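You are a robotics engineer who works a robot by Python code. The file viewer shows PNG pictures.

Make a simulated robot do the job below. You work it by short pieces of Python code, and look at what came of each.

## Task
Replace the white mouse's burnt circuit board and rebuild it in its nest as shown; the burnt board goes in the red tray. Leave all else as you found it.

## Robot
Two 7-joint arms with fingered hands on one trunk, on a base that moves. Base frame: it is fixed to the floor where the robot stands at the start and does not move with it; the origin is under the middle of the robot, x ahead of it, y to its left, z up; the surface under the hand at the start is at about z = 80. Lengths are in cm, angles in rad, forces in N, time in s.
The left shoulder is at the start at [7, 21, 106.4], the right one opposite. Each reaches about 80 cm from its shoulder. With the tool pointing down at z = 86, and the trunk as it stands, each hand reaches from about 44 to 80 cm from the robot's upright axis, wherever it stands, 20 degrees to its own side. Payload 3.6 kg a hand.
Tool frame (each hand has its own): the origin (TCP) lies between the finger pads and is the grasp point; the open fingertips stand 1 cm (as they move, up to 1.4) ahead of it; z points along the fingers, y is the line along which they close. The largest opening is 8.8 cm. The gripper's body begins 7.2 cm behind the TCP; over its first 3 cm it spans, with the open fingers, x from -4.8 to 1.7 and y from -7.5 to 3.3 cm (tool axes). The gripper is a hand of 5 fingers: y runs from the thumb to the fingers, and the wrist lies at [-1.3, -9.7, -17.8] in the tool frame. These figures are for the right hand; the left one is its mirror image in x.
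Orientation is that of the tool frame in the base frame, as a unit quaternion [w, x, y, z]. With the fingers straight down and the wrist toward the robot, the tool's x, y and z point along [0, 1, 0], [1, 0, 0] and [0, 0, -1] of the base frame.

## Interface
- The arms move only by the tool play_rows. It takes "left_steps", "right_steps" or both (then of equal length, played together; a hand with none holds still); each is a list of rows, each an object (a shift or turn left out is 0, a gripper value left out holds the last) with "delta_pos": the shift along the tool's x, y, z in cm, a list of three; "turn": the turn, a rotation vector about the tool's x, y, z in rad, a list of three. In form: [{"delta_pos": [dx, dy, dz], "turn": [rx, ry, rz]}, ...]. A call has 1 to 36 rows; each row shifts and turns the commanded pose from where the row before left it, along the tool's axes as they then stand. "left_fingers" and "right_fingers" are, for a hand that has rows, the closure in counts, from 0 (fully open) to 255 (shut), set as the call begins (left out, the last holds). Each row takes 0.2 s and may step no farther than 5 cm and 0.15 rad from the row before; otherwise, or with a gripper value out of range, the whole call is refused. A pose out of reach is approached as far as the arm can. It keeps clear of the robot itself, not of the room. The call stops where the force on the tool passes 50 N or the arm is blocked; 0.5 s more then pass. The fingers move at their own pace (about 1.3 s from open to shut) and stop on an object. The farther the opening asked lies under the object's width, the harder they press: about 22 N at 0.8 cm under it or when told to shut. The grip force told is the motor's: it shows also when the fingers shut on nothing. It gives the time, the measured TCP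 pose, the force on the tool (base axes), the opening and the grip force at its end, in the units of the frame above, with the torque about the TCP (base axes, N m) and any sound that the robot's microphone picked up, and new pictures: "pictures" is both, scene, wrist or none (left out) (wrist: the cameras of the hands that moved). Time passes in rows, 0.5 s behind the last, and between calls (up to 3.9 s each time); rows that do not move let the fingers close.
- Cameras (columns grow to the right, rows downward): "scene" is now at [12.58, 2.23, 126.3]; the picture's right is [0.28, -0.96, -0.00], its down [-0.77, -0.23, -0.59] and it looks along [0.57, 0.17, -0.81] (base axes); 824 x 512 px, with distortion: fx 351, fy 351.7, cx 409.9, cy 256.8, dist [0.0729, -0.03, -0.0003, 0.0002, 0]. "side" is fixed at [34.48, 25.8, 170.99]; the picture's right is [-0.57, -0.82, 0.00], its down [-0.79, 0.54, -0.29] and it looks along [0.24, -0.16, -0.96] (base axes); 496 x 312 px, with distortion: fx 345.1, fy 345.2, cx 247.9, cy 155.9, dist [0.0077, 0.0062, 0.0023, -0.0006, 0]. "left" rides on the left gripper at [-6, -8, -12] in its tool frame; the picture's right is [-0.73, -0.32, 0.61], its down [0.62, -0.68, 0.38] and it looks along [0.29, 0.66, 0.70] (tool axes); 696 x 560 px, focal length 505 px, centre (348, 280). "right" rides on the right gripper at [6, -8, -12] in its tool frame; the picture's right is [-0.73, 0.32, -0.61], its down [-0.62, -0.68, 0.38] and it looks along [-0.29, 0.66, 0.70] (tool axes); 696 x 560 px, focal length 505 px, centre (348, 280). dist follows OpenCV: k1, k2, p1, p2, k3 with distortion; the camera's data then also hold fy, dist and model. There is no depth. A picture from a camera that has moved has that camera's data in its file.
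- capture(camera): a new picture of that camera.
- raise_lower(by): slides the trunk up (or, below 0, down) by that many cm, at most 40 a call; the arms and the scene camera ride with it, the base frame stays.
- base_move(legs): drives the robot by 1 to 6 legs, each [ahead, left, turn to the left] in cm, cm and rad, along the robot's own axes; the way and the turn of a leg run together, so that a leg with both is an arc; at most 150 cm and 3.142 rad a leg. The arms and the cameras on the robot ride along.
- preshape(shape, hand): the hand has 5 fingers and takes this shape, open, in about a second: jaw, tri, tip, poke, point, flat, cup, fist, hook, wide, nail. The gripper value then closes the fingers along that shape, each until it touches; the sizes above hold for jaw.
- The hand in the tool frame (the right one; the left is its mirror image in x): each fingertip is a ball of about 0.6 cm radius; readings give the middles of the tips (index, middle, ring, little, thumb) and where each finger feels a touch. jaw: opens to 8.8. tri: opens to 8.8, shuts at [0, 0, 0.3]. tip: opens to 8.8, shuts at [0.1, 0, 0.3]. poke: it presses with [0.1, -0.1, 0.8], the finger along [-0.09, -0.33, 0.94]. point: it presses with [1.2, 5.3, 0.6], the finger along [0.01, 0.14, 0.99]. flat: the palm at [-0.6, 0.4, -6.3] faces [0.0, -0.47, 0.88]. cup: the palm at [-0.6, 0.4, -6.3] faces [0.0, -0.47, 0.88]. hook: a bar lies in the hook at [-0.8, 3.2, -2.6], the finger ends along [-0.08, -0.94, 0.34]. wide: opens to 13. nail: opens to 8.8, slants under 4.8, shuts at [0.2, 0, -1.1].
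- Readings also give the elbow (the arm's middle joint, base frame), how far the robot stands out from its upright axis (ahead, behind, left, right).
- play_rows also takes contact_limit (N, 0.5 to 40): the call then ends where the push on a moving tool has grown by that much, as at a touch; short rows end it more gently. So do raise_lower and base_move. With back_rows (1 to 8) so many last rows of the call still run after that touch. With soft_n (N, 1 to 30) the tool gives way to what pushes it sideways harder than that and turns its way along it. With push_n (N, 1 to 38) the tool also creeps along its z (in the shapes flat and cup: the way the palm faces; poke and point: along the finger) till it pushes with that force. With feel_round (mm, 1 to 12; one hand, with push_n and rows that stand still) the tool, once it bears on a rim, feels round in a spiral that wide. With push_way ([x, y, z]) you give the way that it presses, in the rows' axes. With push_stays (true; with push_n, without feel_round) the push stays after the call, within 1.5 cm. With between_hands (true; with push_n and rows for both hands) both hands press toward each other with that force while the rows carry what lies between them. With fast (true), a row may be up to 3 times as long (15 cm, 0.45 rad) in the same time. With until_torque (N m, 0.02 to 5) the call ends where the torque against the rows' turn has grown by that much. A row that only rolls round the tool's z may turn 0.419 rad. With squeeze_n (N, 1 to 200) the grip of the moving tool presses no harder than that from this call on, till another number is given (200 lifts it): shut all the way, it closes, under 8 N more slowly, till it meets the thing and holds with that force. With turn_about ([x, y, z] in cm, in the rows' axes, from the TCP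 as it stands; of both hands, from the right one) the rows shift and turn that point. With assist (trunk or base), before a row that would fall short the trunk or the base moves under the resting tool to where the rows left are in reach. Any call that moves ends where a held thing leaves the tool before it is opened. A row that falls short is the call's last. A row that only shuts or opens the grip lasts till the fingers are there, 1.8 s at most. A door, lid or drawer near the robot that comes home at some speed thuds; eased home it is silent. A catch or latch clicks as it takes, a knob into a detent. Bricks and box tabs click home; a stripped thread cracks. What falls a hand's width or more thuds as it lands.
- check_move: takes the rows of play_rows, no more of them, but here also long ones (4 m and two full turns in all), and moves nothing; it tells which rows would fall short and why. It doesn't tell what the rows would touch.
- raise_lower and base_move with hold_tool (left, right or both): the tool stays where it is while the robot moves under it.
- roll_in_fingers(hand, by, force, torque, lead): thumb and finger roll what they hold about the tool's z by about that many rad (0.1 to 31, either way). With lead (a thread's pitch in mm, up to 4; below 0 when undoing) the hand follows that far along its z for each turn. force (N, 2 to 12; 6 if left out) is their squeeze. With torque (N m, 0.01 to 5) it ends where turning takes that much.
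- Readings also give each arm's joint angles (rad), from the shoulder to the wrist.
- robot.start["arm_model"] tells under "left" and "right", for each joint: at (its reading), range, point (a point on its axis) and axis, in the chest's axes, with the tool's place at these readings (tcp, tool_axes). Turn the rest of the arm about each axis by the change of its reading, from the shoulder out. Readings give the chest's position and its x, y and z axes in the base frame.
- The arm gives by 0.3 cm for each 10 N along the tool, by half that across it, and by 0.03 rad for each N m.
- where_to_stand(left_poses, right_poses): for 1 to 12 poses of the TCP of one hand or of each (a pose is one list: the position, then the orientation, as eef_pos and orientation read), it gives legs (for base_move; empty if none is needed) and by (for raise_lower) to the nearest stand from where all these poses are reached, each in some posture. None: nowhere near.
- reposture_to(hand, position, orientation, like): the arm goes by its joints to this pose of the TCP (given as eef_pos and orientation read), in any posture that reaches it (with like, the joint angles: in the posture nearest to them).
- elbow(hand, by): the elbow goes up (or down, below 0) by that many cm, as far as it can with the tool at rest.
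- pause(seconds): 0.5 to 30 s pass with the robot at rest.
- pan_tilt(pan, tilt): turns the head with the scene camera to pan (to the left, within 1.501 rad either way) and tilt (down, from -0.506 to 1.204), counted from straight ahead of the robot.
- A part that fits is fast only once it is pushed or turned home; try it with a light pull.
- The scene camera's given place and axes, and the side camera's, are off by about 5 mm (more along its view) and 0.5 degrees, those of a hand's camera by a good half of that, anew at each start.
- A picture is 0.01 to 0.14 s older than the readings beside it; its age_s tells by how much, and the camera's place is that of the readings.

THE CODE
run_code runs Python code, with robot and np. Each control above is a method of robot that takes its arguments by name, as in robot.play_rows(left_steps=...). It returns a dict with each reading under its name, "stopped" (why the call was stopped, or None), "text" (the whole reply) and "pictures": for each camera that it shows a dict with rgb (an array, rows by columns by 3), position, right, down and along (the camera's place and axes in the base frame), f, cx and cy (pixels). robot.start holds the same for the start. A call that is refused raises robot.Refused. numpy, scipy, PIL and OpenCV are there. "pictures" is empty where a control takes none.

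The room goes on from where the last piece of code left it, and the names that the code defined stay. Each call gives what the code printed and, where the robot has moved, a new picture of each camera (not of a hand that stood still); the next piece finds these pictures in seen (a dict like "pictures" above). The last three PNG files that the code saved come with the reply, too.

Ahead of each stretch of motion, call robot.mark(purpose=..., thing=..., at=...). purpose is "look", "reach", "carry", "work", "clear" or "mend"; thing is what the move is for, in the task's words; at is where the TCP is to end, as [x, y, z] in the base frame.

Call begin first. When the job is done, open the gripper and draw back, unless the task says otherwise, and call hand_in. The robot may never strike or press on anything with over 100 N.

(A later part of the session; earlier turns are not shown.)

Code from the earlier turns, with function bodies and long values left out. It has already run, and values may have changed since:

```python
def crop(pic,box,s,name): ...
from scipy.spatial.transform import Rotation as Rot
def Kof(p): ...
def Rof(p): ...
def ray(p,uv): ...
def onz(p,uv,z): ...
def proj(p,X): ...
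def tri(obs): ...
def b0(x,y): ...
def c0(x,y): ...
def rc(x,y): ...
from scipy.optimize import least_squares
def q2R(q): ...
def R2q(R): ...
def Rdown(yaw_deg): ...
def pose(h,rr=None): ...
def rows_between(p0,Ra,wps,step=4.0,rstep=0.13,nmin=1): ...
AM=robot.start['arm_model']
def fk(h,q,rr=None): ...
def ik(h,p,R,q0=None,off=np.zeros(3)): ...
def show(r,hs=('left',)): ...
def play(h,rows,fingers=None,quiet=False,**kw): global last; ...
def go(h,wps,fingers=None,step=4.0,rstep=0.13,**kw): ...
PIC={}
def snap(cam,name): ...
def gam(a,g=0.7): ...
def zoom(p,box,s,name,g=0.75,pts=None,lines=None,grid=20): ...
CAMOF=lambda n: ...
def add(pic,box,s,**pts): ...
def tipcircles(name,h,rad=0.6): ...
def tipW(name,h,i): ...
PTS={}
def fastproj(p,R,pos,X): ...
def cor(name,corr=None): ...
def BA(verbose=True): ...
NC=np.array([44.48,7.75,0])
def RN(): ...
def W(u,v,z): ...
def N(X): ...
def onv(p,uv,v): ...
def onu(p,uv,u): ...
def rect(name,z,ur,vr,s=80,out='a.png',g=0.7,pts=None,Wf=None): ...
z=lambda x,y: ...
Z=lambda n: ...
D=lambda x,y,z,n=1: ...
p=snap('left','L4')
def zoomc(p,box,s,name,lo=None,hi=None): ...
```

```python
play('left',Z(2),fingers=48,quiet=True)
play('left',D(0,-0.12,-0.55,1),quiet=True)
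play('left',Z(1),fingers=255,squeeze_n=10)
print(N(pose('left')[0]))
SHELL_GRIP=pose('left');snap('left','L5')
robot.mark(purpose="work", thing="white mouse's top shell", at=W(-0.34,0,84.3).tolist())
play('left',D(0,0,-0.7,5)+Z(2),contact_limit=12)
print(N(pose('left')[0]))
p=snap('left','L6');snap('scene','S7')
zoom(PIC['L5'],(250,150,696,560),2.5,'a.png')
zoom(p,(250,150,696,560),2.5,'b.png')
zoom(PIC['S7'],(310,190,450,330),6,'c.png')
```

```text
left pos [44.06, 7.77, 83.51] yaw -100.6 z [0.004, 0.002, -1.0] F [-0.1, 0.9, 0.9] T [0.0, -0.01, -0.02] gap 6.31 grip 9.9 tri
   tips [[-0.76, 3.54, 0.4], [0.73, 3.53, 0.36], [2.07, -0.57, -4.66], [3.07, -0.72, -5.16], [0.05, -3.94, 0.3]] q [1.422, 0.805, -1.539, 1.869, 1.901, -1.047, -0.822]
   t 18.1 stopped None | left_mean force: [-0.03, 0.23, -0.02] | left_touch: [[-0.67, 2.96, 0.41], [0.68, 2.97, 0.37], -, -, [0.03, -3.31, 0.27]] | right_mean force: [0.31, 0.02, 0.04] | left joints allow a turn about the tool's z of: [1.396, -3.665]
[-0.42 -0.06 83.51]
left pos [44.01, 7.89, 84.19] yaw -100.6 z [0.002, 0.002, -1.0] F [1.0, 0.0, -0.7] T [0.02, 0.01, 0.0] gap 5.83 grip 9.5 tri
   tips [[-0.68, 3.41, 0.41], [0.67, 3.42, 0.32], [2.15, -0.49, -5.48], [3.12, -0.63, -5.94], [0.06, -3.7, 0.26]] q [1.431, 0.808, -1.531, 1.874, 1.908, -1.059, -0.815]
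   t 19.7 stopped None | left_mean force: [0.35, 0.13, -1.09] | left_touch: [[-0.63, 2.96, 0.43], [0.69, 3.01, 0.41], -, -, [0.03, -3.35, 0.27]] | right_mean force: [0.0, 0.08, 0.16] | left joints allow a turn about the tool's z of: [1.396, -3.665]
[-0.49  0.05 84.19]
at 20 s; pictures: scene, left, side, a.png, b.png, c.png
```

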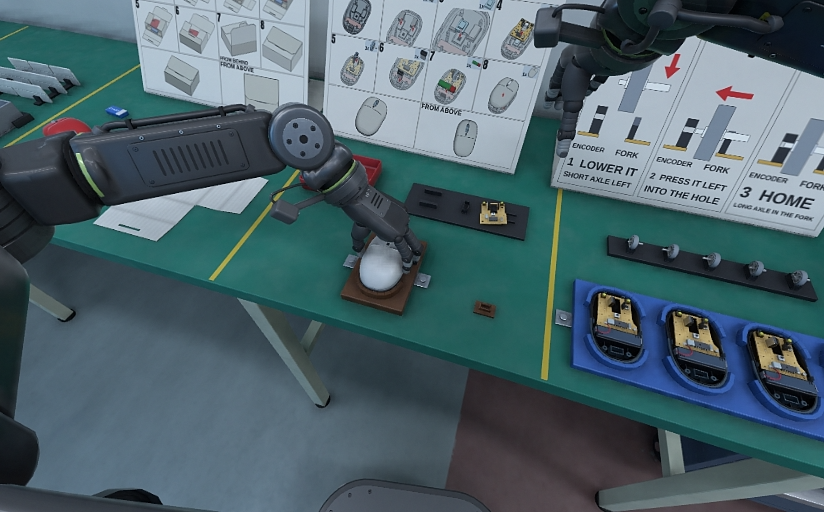

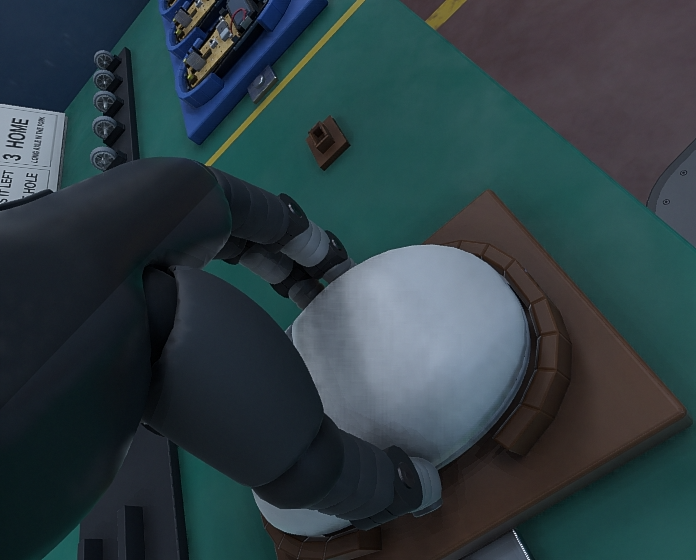

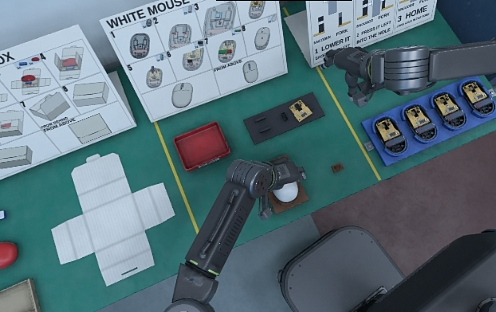

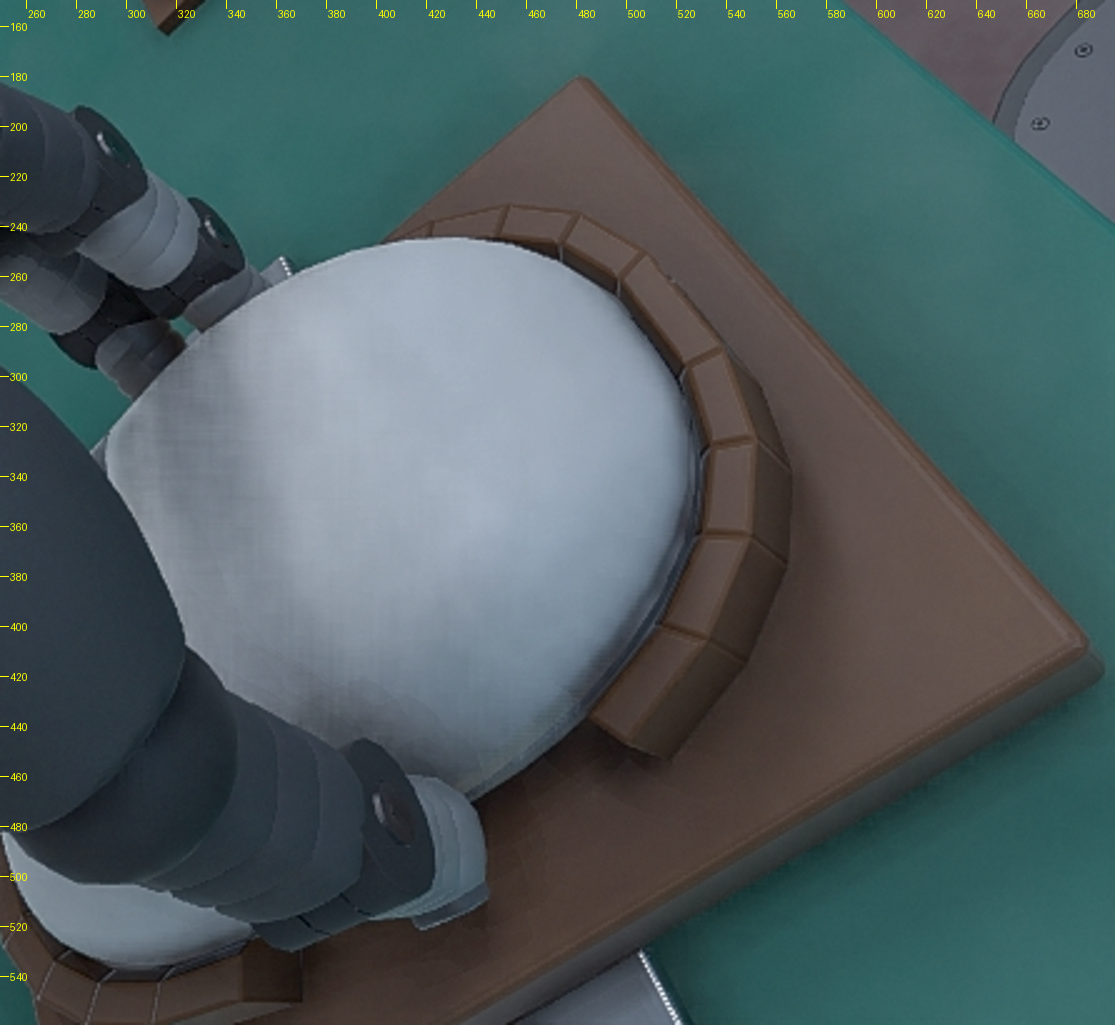

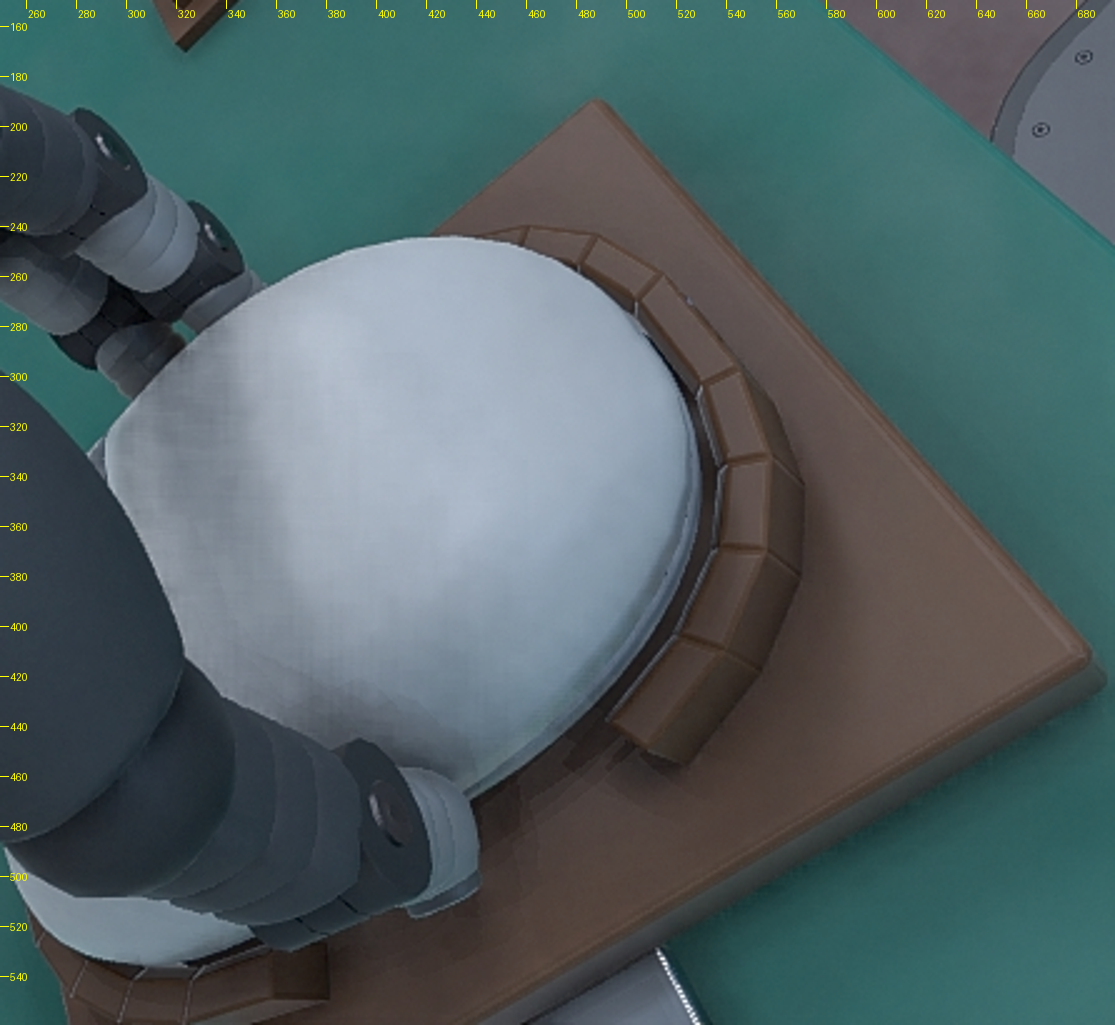

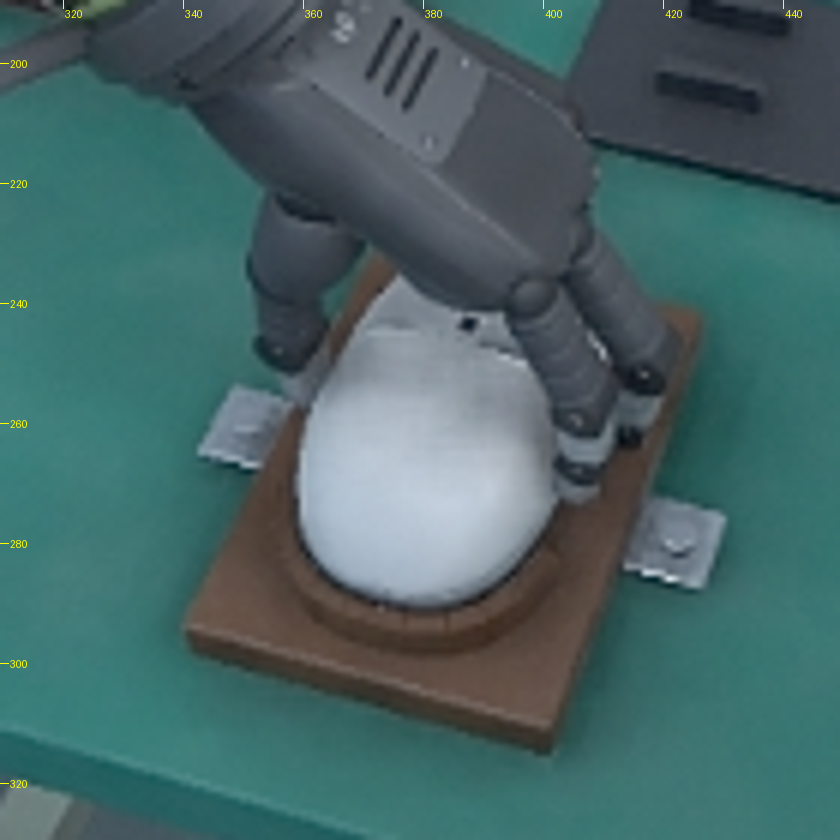

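```python
robot.mark(purpose="mend", thing="white mouse", at=W(-0.4,0,83.5).tolist())
play('left',D(0.03,0,0.72,4)+Z(1),contact_limit=4)
print(N(pose('left')[0]))
robot.mark(purpose="reach", thing="white mouse's base", at=W(1.5,-7,86).tolist())
last=robot.preshape(shape='poke',hand='right'); show(last,('right',))
def RH(rho,psi=0,pitch=0):
    # right hand: wrist toward the robot, rolled to the right by rho, yawed by psi (nest axes)
    Rn=Rot.from_euler('z',psi,degrees=True).as_matrix()@Rot.from_euler('x',rho,degrees=True).as_matrix()@Rot.from_euler('y',pitch,degrees=True).as_matrix()
    return RN()@Rn@Rdown(0)
tipR=np.array(last['right_fingertips'][0])
for rho in (40,45,50):
  for psi in (0,15):
    R=RH(rho,psi);p=W(1.5,-3.8,82.15)-R@tipR
    q,e=ik('right',p,R)
    c=robot.check_move(right_steps=rows_between(*pose('right'),[(p+W(0,-4,4)-NC,R),(p,R)]))
    print(rho,psi,RN().T@R[:,2],q,round(e,2),fk('right',q)[2][3],fk('right',q)[2][5],c['text'][:200])
snap('scene','S8');snap('right','R1');snap('side','D1')
zoom(PIC['S8'],(510,0,700,190),5,'a.png',g=0.55)
zoom(PIC['D1'],(310,30,400,120),10,'b.png',g=0.55)
zoom(PIC['R1'],(200,100,696,560),2,'c.png',g=0.55)
```

```text
left pos [44.09, 7.8, 83.45] yaw -100.6 z [0.004, 0.002, -1.0] F [-0.8, 0.7, 0.6] T [-0.02, 0.0, -0.01] gap 5.82 grip 10.5 tri
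   tips [[-0.68, 3.41, 0.41], [0.67, 3.42, 0.32], [2.09, -0.39, -5.49], [3.13, -0.48, -6.01], [0.06, -3.7, 0.26]] q [1.417, 0.806, -1.536, 1.869, 1.899, -1.051, -0.824]
   t 20.9 stopped None | left_touch: [[-0.7, 2.97, 0.38], [0.73, 2.98, 0.32], -, -, [0.05, -3.28, 0.33]] | left joints allow a turn about the tool's z of: [1.396, -3.665]
[-0.39 -0.02 83.45]
right pos [54.21, -12.37, 101.28] yaw -0.1 z [-0.004, 0.001, -1.0] F [0.4, 0.1, 0.5] T [0.01, -0.01, 0.02] gap 0.0 grip 0.0 poke
   tips [[0.16, 0.29, 0.32], [-0.79, -0.27, -3.47], [-2.09, -0.67, -4.01], [-3.15, -0.84, -4.72], [0.89, 0.13, -3.34]] q [1.946, 0.726, -1.627, 1.885, -1.84, 1.412, -1.957]
   t 22.5 stopped None | left_touch: [[-0.69, 3.07, 0.42], [0.78, 2.98, 0.42], -, -, [0.09, -3.23, 0.33]]
40 0 [ 0.    0.64 -0.77] [ 1.41  0.58 -1.83  2.22 -2.82  1.15 -0.71] 0.0 [ 33.8  -35.42 101.45] [33.02 -6.87 95.1 ] every row is in reach
right fingertips at the last pose, as now bent (base frame): [[45.0, 3.6, 82.2], [43.8, 0.5, 84.5], [43.3, -0.8, 84.2], [42.9, -2.0, 84.1], [44.3, 1.8, 85.3]]
40 15 [-0.17  0.62 -0.77] [ 1.04  0.68 -1.4   2.16 -2.63  0.95 -1.36] 0.0 [ 29.4  -38.11  93.93] [36.18 -9.67 95.1 ] every row is in reach
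right fingertips at the last pose, as now bent (base frame): [[45.0, 3.6, 82.2], [44.7, 0.3, 84.5], [44.5, -1.1, 84.2], [44.4, -2.4, 84.1], [44.8, 1.6, 85.3]]
45 0 [ 0.    0.71 -0.71] [ 1.06  0.64 -1.49  2.22 -2.86  1.14 -0.96] 0.54 [ 30.15 -37.05  93.89] [33.29 -7.97 94.46] right hand would fall short: row 9 (row 9: joint 5 at its end (1 is at the shoulder); short by 2.2 cm and 0.0 rad; another posture of the arm reaches the last pose; with assist the robot looks for a p
45 15 [-0.18  0.68 -0.71] [ 0.83  0.67 -1.19  2.16 -2.63  0.92 -1.49] 0.0 [ 26.63 -38.08  89.88] [ 36.26 -10.75  93.94] every row is in reach
right fingertips at the last pose, as now bent (base frame): [[44.9, 3.6, 82.2], [44.7, 0.1, 84.2], [44.5, -1.3, 83.7], [44.4, -2.6, 83.6], [44.8, 1.3, 85.1]]
50 0 [-0.    0.77 -0.64] [ 0.45  0.49 -0.86  2.22 -2.86  1.14 -1.52] 1.04 [ 20.96 -33.42  81.93] [33.66 -9.6  93.21] right hand would fall short: row 9 (row 9: joint 5 at its end (1 is at the shoulder); short by 3.1 cm and 0.017 rad; another posture of the arm reaches the last pose; with assist the robot looks for a
50 15 [-0.2   0.74 -0.64] [ 0.63  0.64 -1.01  2.14 -2.6   0.88 -1.62] 0.0 [ 23.72 -37.35  86.35] [ 36.33 -11.72  92.7 ] every row is in reach
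right fingertips at the last pose, as now bent (base frame): [[45.0, 3.6, 82.2], [44.7, -0.1, 83.9], [44.5, -1.4, 83.3], [44.4, -2.7, 83.1], [44.8, 1.1, 84.9]]
at 23 s; pictures: scene, right, left, side, a.png, b.png, c.png
```

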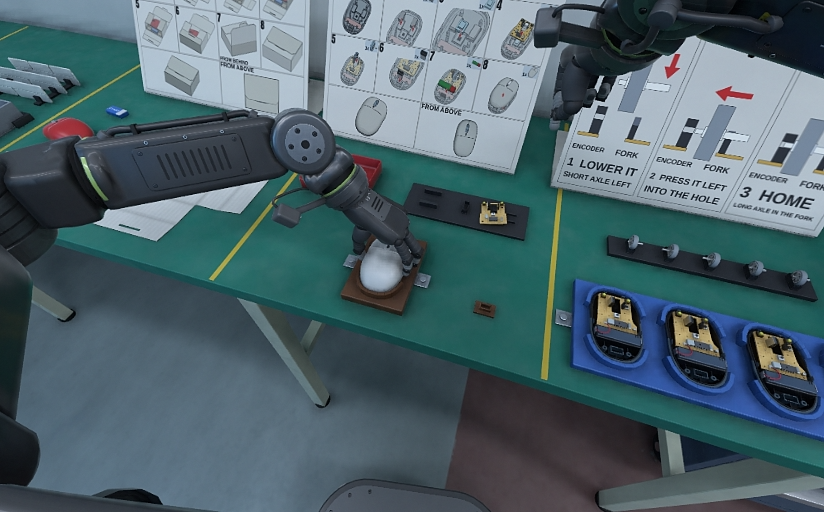

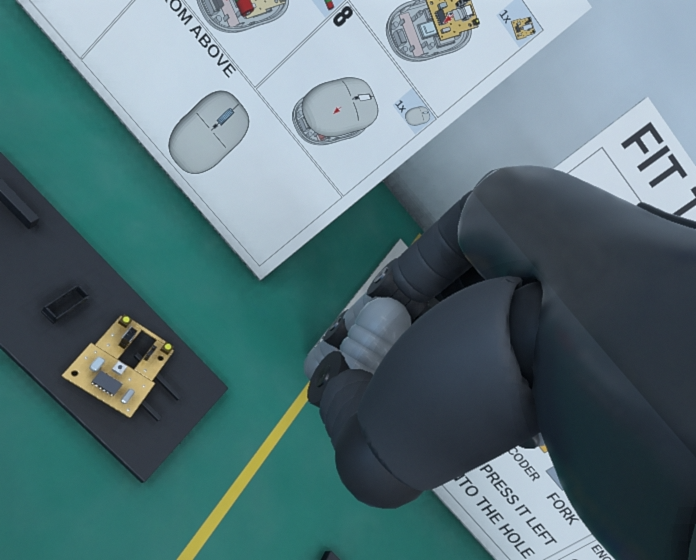

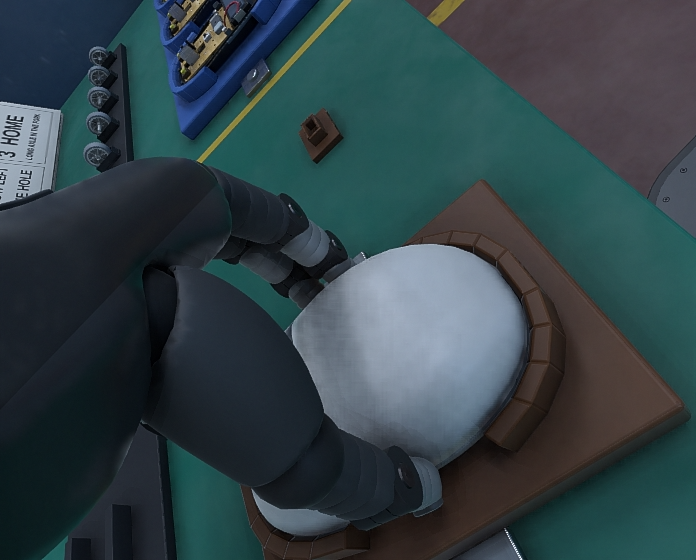

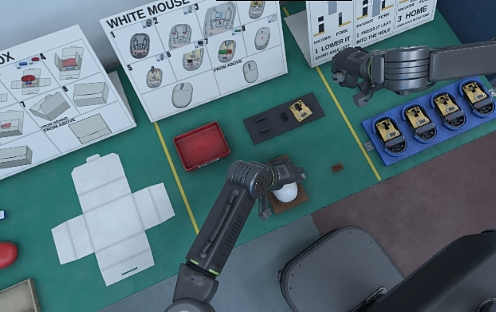

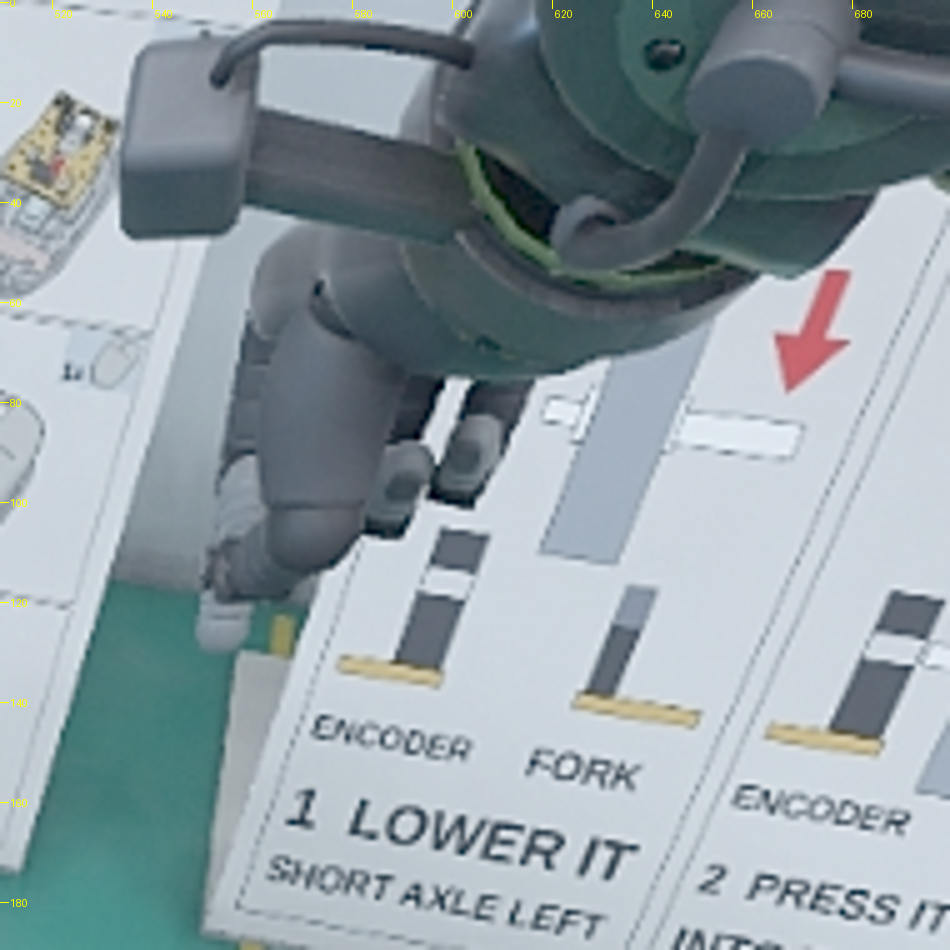

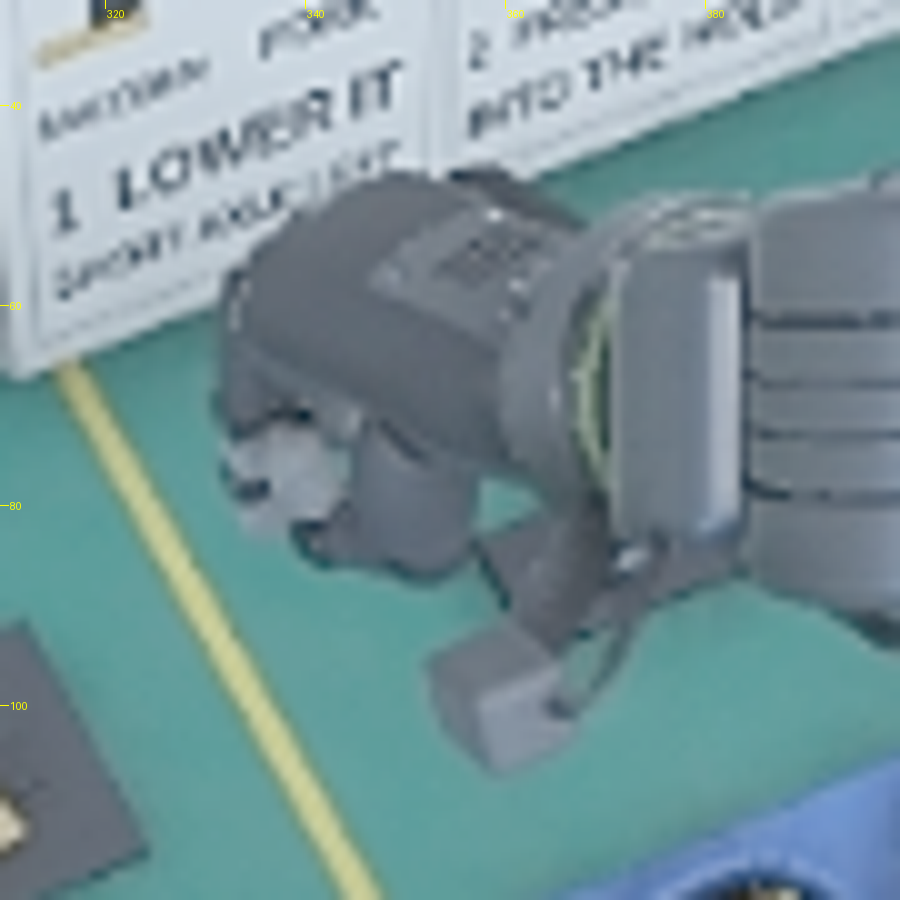

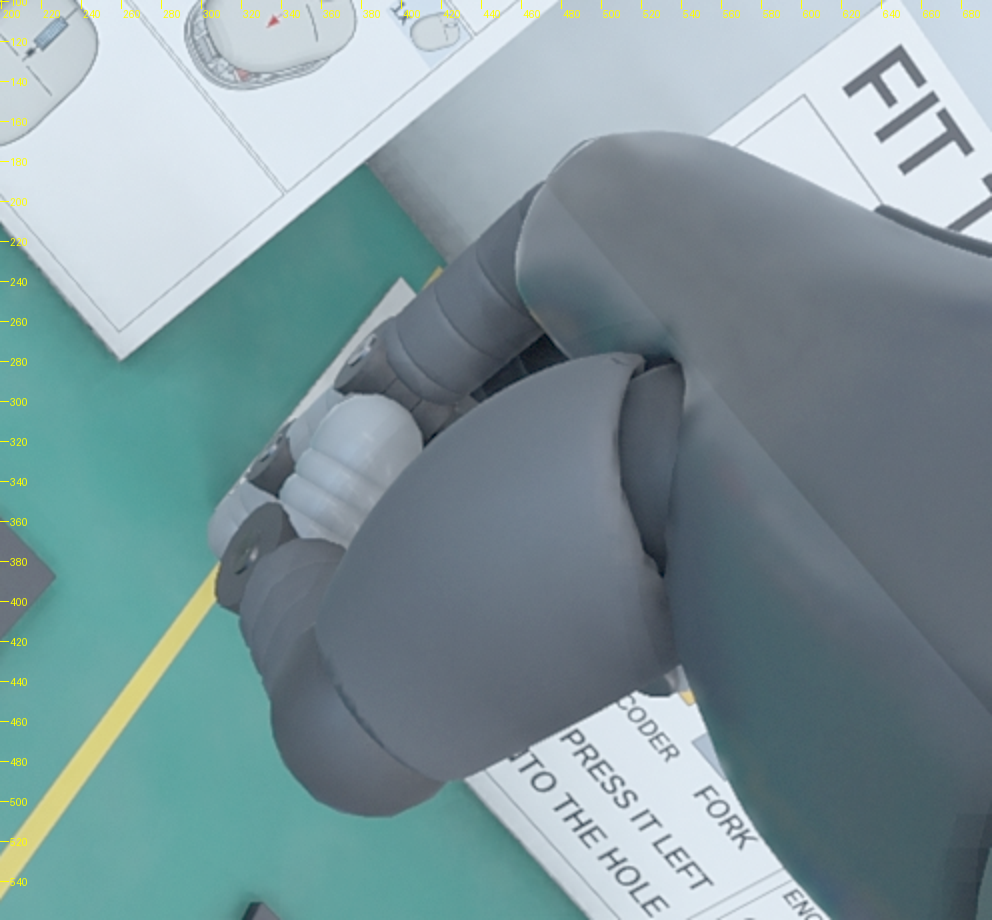

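```python
def toTool(name,h,X):
    t,R=PIC[name][h+'_pose'];return R.T@(X-t)
def zz(box,s,x,y): return (box[0]+x/s-.5,box[1]+y/s-.5)
def ontoolx(name,h,uv,x):
    o,d=ray(cor(name),uv);t,R=PIC[name][h+'_pose'];o=R.T@(o-t);d=R.T@d;return o+d*(x-o[0])/d[0]
for nm,a,b in [('thIP',(247,555),(216,570)),('thMCP',(355,730),(315,520)),('idx',(240,527),(222,622))]:
    X,e=tri([(cor('R1'),zz((200,100),2,*a)),(cor('S8'),zz((510,0),5,*b))]);print(nm,toTool('R1','right',X),e)
print('R PIP',ontoolx('R1','right',zz((200,100),2,360,352),1.2),'DIP',ontoolx('R1','right',zz((200,100),2,265,462),0.9))
for nm,xy,x in [('iMCP',(537,322),-1.5),('iPIP',(585,448),-1.45),('iDIP',(587,497),-1.35),('mPIP',(648,405),0.1),('mDIP',(637,460),0.15),('thIP',(283,382),-0.8),('thMCP',(290,310),-0.8)]:
    print(nm,ontoolx('S5','left',zz((310,190),6,*xy),x))
for nm,xy,x in [('iPIP',(110,150),-1.45),('iDIP',(213,235),-1.35),('thIP',(395,820),-0.8)]:
    print('L3',nm,ontoolx('L3','left',zz((250,150),2.5,*xy),x))
for nm,xy,x in [('ring knuckle',(385,530),-2.2),('little knuckle',(455,500),-3.3)]:
    print(nm,ontoolx('S8','right',zz((510,0),5,*xy),x))
```

```text
thIP [ 0.98 -1.9  -2.17] [0.09, 0.09]
thMCP [ 0.22 -4.17 -4.58] [0.06, 0.06]
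idx [-0.03  0.02  0.28] [0.06, 0.06]
R PIP [ 1.2   0.73 -3.49] DIP [ 0.9  -0.11 -1.53]
iMCP [-1.5   2.76 -7.3 ]
iPIP [-1.45  3.84 -3.  ]
iDIP [-1.35  3.86 -0.85]
mPIP [ 0.1   4.91 -3.15]
mDIP [ 0.15  4.67 -0.74]
thIP [-0.8  -4.23 -1.53]
thMCP [-0.8  -3.68 -4.52]
L3 iPIP [-1.45  4.36 -2.75]
L3 iDIP [-1.35  4.23 -0.65]
L3 thIP [-0.8  -4.01 -1.43]
ring knuckle [-2.2  -1.78 -3.18]
little knuckle [-3.3  -1.91 -3.98]
at 23 s; pictures: none, as the robot has not moved
```

```python
def chain(pts,n=6):
    out=[]
    for a,b in zip(pts[:-1],pts[1:]):
        for t in np.linspace(0,1,n): out.append(np.array(a)*(1-t)+np.array(b)*t)
    return out
def palm(sx):
    o=[]
    for x in (0.7,-0.9,-2.4,-3.7): o+=chain([(sx*x,2.3,-7.8,1.1),(sx*(x*0.8-0.2),-4,-12.5,1.9),(sx*-1.3,-7.5,-15.5,3.0)])
    o+=chain([(sx*-1.3,-9.7,-17.8,4.2),(sx*-1.3,-12,-21,5)],2)+chain([(sx*6.3,-8.7,-12.8,1.9),(sx*1,-8,-15,1.2)])
    return o
def left_tri(g=3.42):
    return np.array(chain([(-0.7,g,0.4,.6),(-0.75,g+.8,-0.7,.7),(-0.8,g+.9,-2.9,.78),(-0.7,2.8,-7.3,.85)])+chain([(0.67,g,0.3,.6),(0.75,g+1.1,-0.7,.7),(0.85,g+1.4,-3.1,.78),(0.9,3,-7.8,.85)])
      +chain([(2.1,-.5,-4.6,.6),(2.2,0.6,-2.9,.7),(2.3,2.6,-3.3,.78),(2.4,2.7,-7.6,.85)])+chain([(3.1,-.7,-5.1,.6),(3.3,.3,-3.6,.7),(3.5,2.1,-4,.75),(3.9,2.2,-7.3,.85)])
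      +chain([(0,-g-.3,0.3,.6),(0,-g-.7,-1.5,.8),(0,-g-.5,-4.5,1.1),(0,-3.8,-8.5,1.6)])+palm(-1))
RPOKE=np.array(chain([(0.16,0.29,0.32,.6),(0.3,0.6,-1.2,.7),(0.5,1.4,-3.3,.78),(0.7,2.7,-7.3,.85)])+chain([(0.89,0.13,-3.34,.65),(0.4,-1.6,-2.3,.8),(0.2,-3.6,-4.3,1.1),(0,-3.5,-8.5,1.6)])
  +chain([(-0.79,-0.27,-3.47,.6),(-0.8,0.7,-2.2,.7),(-0.9,2.7,-3.2,.78),(-0.9,3,-7.8,.85)])+chain([(-2.1,-.67,-4,.6),(-2.2,0.4,-2.7,.7),(-2.3,2.4,-3.3,.78),(-2.4,2.7,-7.6,.85)])
  +chain([(-3.15,-.84,-4.7,.6),(-3.3,0.2,-3.5,.7),(-3.5,2,-4,.75),(-3.9,2.2,-7.3,.85)])+palm(1))
def place(S,p,R): return np.column_stack([(R@S[:,:3].T).T+p,S[:,3]])
def clear(A,B): return (np.linalg.norm(A[:,None,:3]-B[None,:,:3],axis=2)-A[:,None,3]-B[None,:,3]).min()
def toN(S): return np.column_stack([(RN().T@(S[:,:3]-NC).T).T,S[:,3]])
def boxd(S,lo,hi):
    d=np.maximum(np.maximum(np.array(lo)-S[:,:3],S[:,:3]-np.array(hi)),0);return (np.linalg.norm(d,axis=1)-S[:,3]).min()
def envclear(A):
    S=toN(A)
    return min((S[:,2]-S[:,3]).min()-80.2,boxd(S[3:],(-6.8,-4.75,80),(6.8,4.75,81.45)),boxd(S,(2.3,-3.72,80),(6,3.72,82.57)),boxd(S,(-6,-3.7,80),(-2.6,3.7,82.57)),boxd(S,(-3.5,-18,80),(-1,-14,81.3)))
Lp=pose('left');LA=place(left_tri(),*Lp)
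res=[]
for rho in (40,45,50,55,60):
  for psi in (0,15,30,45):
    for pit in (-20,-10,0,10,20):
      for u in (1.2,1.5):
        R=RH(rho,psi,pit);p=W(u,-3.75,82.15)-R@tipR;A=place(RPOKE,p,R)
        res.append((min(clear(A,LA),envclear(A)),clear(A,LA),envclear(A),rho,psi,pit,u,RN().T@R@np.array([-0.09,-0.33,0.94])))
res.sort(key=lambda x:-x[0])
for x in res[:25]:
    R=RH(*x[3:6]);p=W(x[6],-3.75,82.15)-R@tipR;q,e=ik('right',p,R)
    print(np.round(x[:7],2),x[7],q,round(e,2),fk('right',q)[2][3])
```

```text
[ 0.18  0.18  0.19 55.   15.   10.    1.2 ] [-0.64  0.51 -0.57] [ 0.82  0.72 -1.17  2.04 -2.24  0.66 -1.74] 0.0 [ 25.87 -39.26  90.27]
[  0.18   0.18   0.29  55.    45.   -20.     1.2 ] [-0.53  0.55 -0.65] [ 0.65  0.72 -1.07  2.01 -2.23  0.42 -2.11] 0.0 [ 23.05 -39.45  87.66]
[ 0.18  0.18  0.33 55.   15.    0.    1.2 ] [-0.5   0.61 -0.61] [ 0.47  0.59 -0.86  2.14 -2.57  0.84 -1.74] 0.0 [ 20.92 -36.23  83.54]
[  0.18   0.18   0.31  55.    30.   -10.     1.2 ] [-0.52  0.57 -0.64] [ 0.49  0.62 -0.87  2.09 -2.42  0.68 -1.96] 0.0 [ 20.96 -37.18  84.22]
[ 0.16  0.18  0.16 50.   30.    0.    1.2 ] [-0.62  0.41 -0.67] [ 0.95  0.74 -1.3   2.01 -2.16  0.59 -1.9 ] 0.0 [ 27.44 -39.65  92.81]
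[ 0.16  0.17  0.16 60.    0.    0.    1.2 ] [-0.33  0.77 -0.55] [-0.05 -0.01 -0.39  2.22 -2.86  1.06 -2.18] 0.0 [  8.26 -19.69  75.72]
[ 0.16  0.18  0.16 60.   15.    0.    1.2 ] [-0.52  0.66 -0.55] [ 0.37  0.55 -0.76  2.12 -2.5   0.77 -1.85] 0.0 [ 18.79 -35.31  81.82]
[  0.16   0.16   0.31  50.    45.   -20.     1.2 ] [-0.49  0.51 -0.71] [ 0.64  0.7  -1.04  2.04 -2.31  0.51 -2.11] 0.0 [ 23.02 -39.03  87.23]
[ 0.16  0.18  0.16 60.   30.    0.    1.2 ] [-0.67  0.5  -0.55] [ 0.95  0.77 -1.36  1.96 -1.98  0.36 -2.  ] 0.0 [ 26.81 -40.4   92.92]
[ 0.16  0.18  0.16 55.   30.    0.    1.2 ] [-0.64  0.46 -0.61] [ 0.93  0.75 -1.3   1.99 -2.08  0.48 -1.95] 0.0 [ 26.89 -40.01  92.5 ]
[  0.16   0.16   0.32  50.    30.   -10.     1.2 ] [-0.49  0.52 -0.7 ] [ 0.55  0.63 -0.92  2.11 -2.49  0.75 -1.92] 0.0 [ 22.14 -37.31  85.1 ]
[  0.16   0.18   0.16  50.    45.   -10.     1.2 ] [-0.61  0.38 -0.7 ] [ 1.14  0.77 -1.54  1.95 -1.94  0.32 -2.15] 0.0 [ 28.89 -40.27  96.38]
[  0.16   0.16   0.42  55.    30.   -20.     1.2 ] [-0.37  0.67 -0.65] [ 0.17  0.4  -0.61  2.15 -2.65  0.77 -2.11] 0.0 [ 14.38 -31.48  78.42]
[  0.15   0.15   0.18  45.    45.   -10.     1.2 ] [-0.56  0.33 -0.76] [ 1.09  0.76 -1.46  1.98 -2.07  0.44 -2.1 ] 0.0 [ 28.72 -40.01  95.54]
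[  0.15   0.15   0.44  55.    15.   -10.     1.2 ] [-0.35  0.69 -0.64] [ 0.18  0.36 -0.63  2.2  -2.83  0.93 -1.91] 0.0 [ 14.49 -30.12  77.98]
[  0.15   0.23   0.15  50.    30.   -20.     1.5 ] [-0.34  0.62 -0.71] [ 0.23  0.42 -0.65  2.17 -2.72  0.83 -2.09] 0.0 [ 15.72 -31.93  78.99]
[  0.15   0.37   0.15  55.    30.   -20.     1.5 ] [-0.37  0.67 -0.65] [ 0.19  0.4  -0.61  2.14 -2.64  0.76 -2.11] 0.0 [ 14.67 -31.6   78.55]
[  0.14   0.18   0.14  55.    45.   -10.     1.2 ] [-0.65  0.42 -0.64] [ 1.15  0.77 -1.59  1.92 -1.71  0.23 -2.31] 0.0 [ 28.91 -40.37  96.61]
[  0.13   0.13   0.32  45.    45.   -20.     1.2 ] [-0.45  0.46 -0.77] [ 0.64  0.69 -1.02  2.07 -2.38  0.59 -2.11] 0.0 [ 23.24 -38.67  87.08]
[  0.13   0.17   0.13  60.    15.   -10.     1.2 ] [-0.36  0.74 -0.57] [ 0.1   0.31 -0.56  2.18 -2.76  0.86 -1.99] 0.0 [ 12.48 -28.83  77.16]
[  0.13   0.28   0.13  60.    15.   -10.     1.5 ] [-0.36  0.74 -0.57] [ 0.11  0.31 -0.56  2.17 -2.75  0.85 -1.99] 0.0 [ 12.78 -28.96  77.25]
[  0.13   0.18   0.13  60.    30.   -10.     1.2 ] [-0.54  0.62 -0.57] [ 0.45  0.63 -0.85  2.06 -2.34  0.6  -2.  ] 0.0 [ 20.16 -37.25  83.79]
[  0.12   0.18   0.12  60.    45.   -10.     1.2 ] [-0.68  0.46 -0.57] [ 0.83  0.74 -1.22  1.88 -1.57  0.41 -2.56] 0.0 [ 25.85 -39.62  90.65]
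[  0.12   0.12   0.2   55.    15.   -20.     1.5 ] [-0.19  0.74 -0.65] [-0.24 -0.4  -0.22  2.22 -2.86  0.98 -2.82] 0.17 [ 3.14 -8.48 78.62]
[  0.12   0.12   0.15  55.    15.   -10.     1.5 ] [-0.35  0.69 -0.64] [ 0.19  0.36 -0.63  2.19 -2.82  0.93 -1.91] 0.0 [ 14.78 -30.25  78.1 ]
at 23 s; pictures: none, as the robot has not moved
```

```python
def ik_elb(h,p,R,zel,q0):
    rg=np.array(AM[h]['range'])
    def f(q):
        t,Rr,pts=fk(h,q)
        return np.r_[(t-p),20*Rot.from_matrix(Rr.T@R).as_rotvec(),0.05*(pts[3][2]-zel)]
    s=least_squares(f,np.clip(q0,rg[:,0]+1e-3,rg[:,1]-1e-3),bounds=(rg[:,0],rg[:,1]))
    return s.x,np.linalg.norm(s.fun[:6])
for rho,psi,pit in [(55,15,0),(55,15,-10),(52,25,-5),(55,30,-10),(55,15,10)]:
    R=RH(rho,psi,pit);p=W(1.3,-3.75,82.15)-R@tipR;A=place(RPOKE,p,R)
    print(rho,psi,pit,round(clear(A,LA),2),round(envclear(A),2))
    for q0 in ([1.4,.6,-1.8,2.1,-2.5,1,-1],[1.4,.6,-1.8,2.1,0.6,-1,2.1]):
        for zel in (95,105):
            q,e=ik_elb('right',p,R,zel,np.array(q0));print('    ',q,round(e,2),fk('right',q)[2][3],fk('right',q)[2][5])
    c=robot.check_move(right_steps=rows_between(*pose('right'),[(p+W(0,-4,4)-NC,R),(p,R)]));print(c['text'],c.keys())
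print(N([26,-39,0]),N(onz(cor('S3'),(390+695/4.5,170+940/4.5),80.2)))
```

```text
55 15 0 0.19 0.24
     [ 1.07  0.77 -1.54  2.13 -2.85  0.6  -1.03] 0.0 [ 28.1  -40.38  95.  ] [ 36.2  -12.49  91.37]
     [ 1.11  0.77 -1.59  2.13 -2.86  0.6  -0.99] 0.1 [ 28.49 -40.38  95.76] [ 36.3  -12.51  91.47]
     [ 1.07  0.77 -1.54  2.13  0.29 -0.6   2.11] 0.0 [ 28.1  -40.38  95.  ] [ 36.21 -12.5   91.37]
     [ 1.57  0.67 -2.12  2.13 -0.13 -0.57  2.86] 0.0 [ 32.62 -38.14 105.  ] [ 36.21 -12.5   91.37]
every row is in reach
right fingertips at the last pose, as now bent (base frame): [[44.7, 3.7, 82.2], [44.5, -0.1, 83.6], [44.3, -1.4, 82.9], [44.2, -2.6, 82.5], [44.6, 1.0, 84.7]] dict_keys(['stopped', 'text', 'every row is in reach', 'right fingertips at the last pose, as now bent (base frame)', 'pictures'])
55 15 -10 0.17 0.35
     [ 0.31  0.49 -0.77  2.2  -2.86  0.88 -1.7 ] 0.19 [ 17.46 -33.74  80.4 ] [ 33.29 -11.21  90.29]
     [ 0.34  0.52 -0.81  2.2  -2.86  0.87 -1.66] 0.31 [ 18.15 -34.46  81.06] [ 33.42 -11.29  90.35]
     [ 1.1   0.74 -1.66  2.2  -0.08 -0.81  2.43] 0.0 [ 28.78 -39.61  95.  ] [ 33.11 -11.07  90.22]
     [ 1.58  0.59 -2.2   2.2  -0.26 -0.88  2.99] 0.0 [ 33.74 -36.31 105.  ] [ 33.11 -11.07  90.22]
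every row is in reach
right fingertips at the last pose, as now bent (base frame): [[44.8, 3.6, 82.2], [43.9, -0.1, 83.5], [43.6, -1.3, 82.8], [43.3, -2.5, 82.4], [44.0, 1.0, 84.6]] dict_keys(['stopped', 'text', 'every row is in reach', 'right fingertips at the last pose, as now bent (base frame)', 'pictures'])
52 25 -5 0.22 0.21
     [ 1.06  0.78 -1.51  2.1  -2.71  0.53 -1.27] 0.0 [ 28.02 -40.47  95.  ] [ 37.38 -12.95  91.6 ]
     [ 1.25  0.77 -1.72  2.1  -2.86  0.49 -1.01] 0.06 [ 29.69 -40.33  98.48] [ 37.43 -12.95  91.66]
     [ 1.06  0.78 -1.51  2.1   0.43 -0.53  1.87] 0.0 [ 28.02 -40.47  95.  ] [ 37.38 -12.95  91.59]
     [ 1.57  0.68 -2.1   2.1  -0.12 -0.47  2.73] 0.0 [ 32.39 -38.48 105.  ] [ 37.38 -12.95  91.6 ]
every row is in reach
right fingertips at the last pose, as now bent (base frame): [[44.7, 3.6, 82.2], [44.8, -0.1, 83.8], [44.8, -1.4, 83.1], [44.8, -2.7, 82.8], [44.7, 1.1, 84.8]] dict_keys(['stopped', 'text', 'every row is in reach', 'right fingertips at the last pose, as now bent (base frame)', 'pictures'])
55 30 -10 0.25 0.22
     [ 1.06  0.79 -1.55  2.08 -2.86  0.43 -1.15] 0.0 [ 27.67 -40.84  95.  ] [ 37.36 -13.65  90.22]
     [ 1.08  0.79 -1.57  2.08 -2.86  0.42 -1.14] 0.08 [ 27.82 -40.84  95.28] [ 37.44 -13.66  90.29]
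     [ 1.06  0.79 -1.55  2.08  0.28 -0.43  1.99] 0.0 [ 27.67 -40.84  95.  ] [ 37.37 -13.65  90.21]
     [ 1.58  0.68 -2.16  2.08 -0.41 -0.46  2.99] 0.0 [ 32.43 -38.42 105.  ] [ 37.37 -13.65  90.22]
every row is in reach
right fingertips at the last pose, as now bent (base frame): [[44.7, 3.6, 82.2], [44.8, -0.2, 83.5], [44.9, -1.5, 82.8], [44.9, -2.7, 82.4], [44.7, 0.9, 84.6]] dict_keys(['stopped', 'text', 'every row is in reach', 'right fingertips at the last pose, as now bent (base frame)', 'pictures'])
55 15 10 0.25 0.12
     [ 1.06  0.77 -1.46  2.04 -2.32  0.51 -1.52] 0.0 [ 28.2  -40.27  95.  ] [ 39.58 -13.45  92.21]
     [ 1.53  0.71 -2.02  2.04 -2.86  0.3  -0.7 ] 0.01 [ 31.97 -39.   104.27] [ 39.58 -13.45  92.21]
     [ 1.06  0.77 -1.46  2.04  0.83 -0.51  1.63] 0.0 [ 28.2  -40.27  95.  ] [ 39.58 -13.45  92.2 ]
     [ 1.57  0.69 -2.06  2.04  0.2  -0.29  2.54] 0.0 [ 32.22 -38.72 105.  ] [ 39.58 -13.45  92.2 ]
every row is in reach
right fingertips at the last pose, as now bent (base frame): [[44.7, 3.7, 82.2], [45.2, -0.1, 83.6], [45.1, -1.4, 82.9], [45.1, -2.6, 82.6], [45.3, 1.0, 84.7]] dict_keys(['stopped', 'text', 'every row is in reach', 'right fingertips at the last pose, as now bent (base frame)', 'pictures'])
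[ -9.31 -49.4    0.  ] [ -9.7  -24.96  80.2 ]
at 23 s; pictures: scene, side
```

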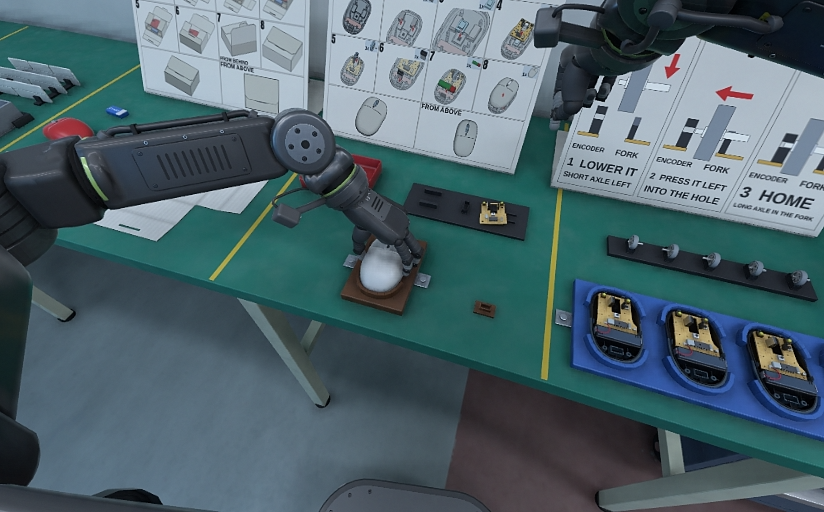

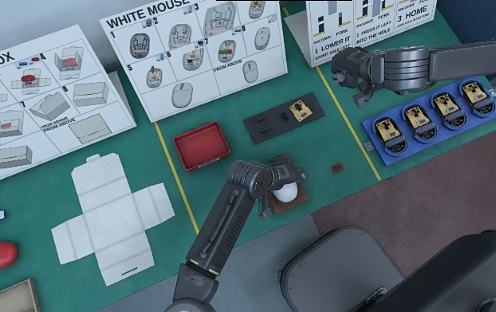

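```python
RHOLD=RH(52,22,-4)
pR=lambda u,v,z,R=None:W(u,v,z)-(RHOLD if R is None else R)@tipR
robot.mark(purpose="reach", thing="white mouse's base", at=pR(1.35,-6.0,83.6).tolist())
wps=[(pR(2.5,-10,88),RHOLD),(pR(1.35,-6.0,83.6),RHOLD,3)]
print(robot.check_move(right_steps=rows_between(*pose('right'),wps,3.5,0.11))['text'])
go('right',wps,step=3.5,rstep=0.11)
def tipN(h,i=0,rr=None):
    rr=rr or last;t,R=pose(h,rr);return N(t+R@np.array(rr[h+'_fingertips'][i]))
print(tipN('right'),last['right_elbow'])
snap('right','R2');snap('scene','S9');snap('left','L7')
zoom(PIC['R2'],(0,130,450,560),2.5,'a.png')
zoom(PIC['S9'],(330,190,530,340),6,'b.png')
```

```text
every row is in reach
right fingertips at the last pose, as now bent (base frame): [[44.4, 1.4, 83.6], [44.3, -2.3, 85.2], [44.2, -3.6, 84.5], [44.2, -4.9, 84.2], [44.3, -1.1, 86.2]]
right pos [44.32, 1.08, 83.67] yaw 7.9 z [-0.079, 0.784, -0.616] F [-0.5, -0.3, 0.2] T [-0.01, -0.05, 0.02] gap 0.0 grip 0.1 poke
   tips [[0.32, -0.14, 0.22], [-0.78, -0.24, -3.88], [-2.05, -0.6, -4.67], [-3.19, -0.71, -5.2], [0.51, -0.26, -3.44]] q [1.093, 0.867, -1.508, 2.197, -2.709, 0.569, -1.229]
   t 26.2 stopped None | left_touch: [[-0.72, 3.04, 0.43], [0.68, 3.05, 0.33], -, -, [-0.04, -3.2, 0.26]] | right joints allow a turn about the tool's z of: [6.283, -2.443]
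[ 0.85 -6.28 83.78] [26.73, -42.56, 96.23]
at 26 s; pictures: scene, right, side, a.png, b.png
```

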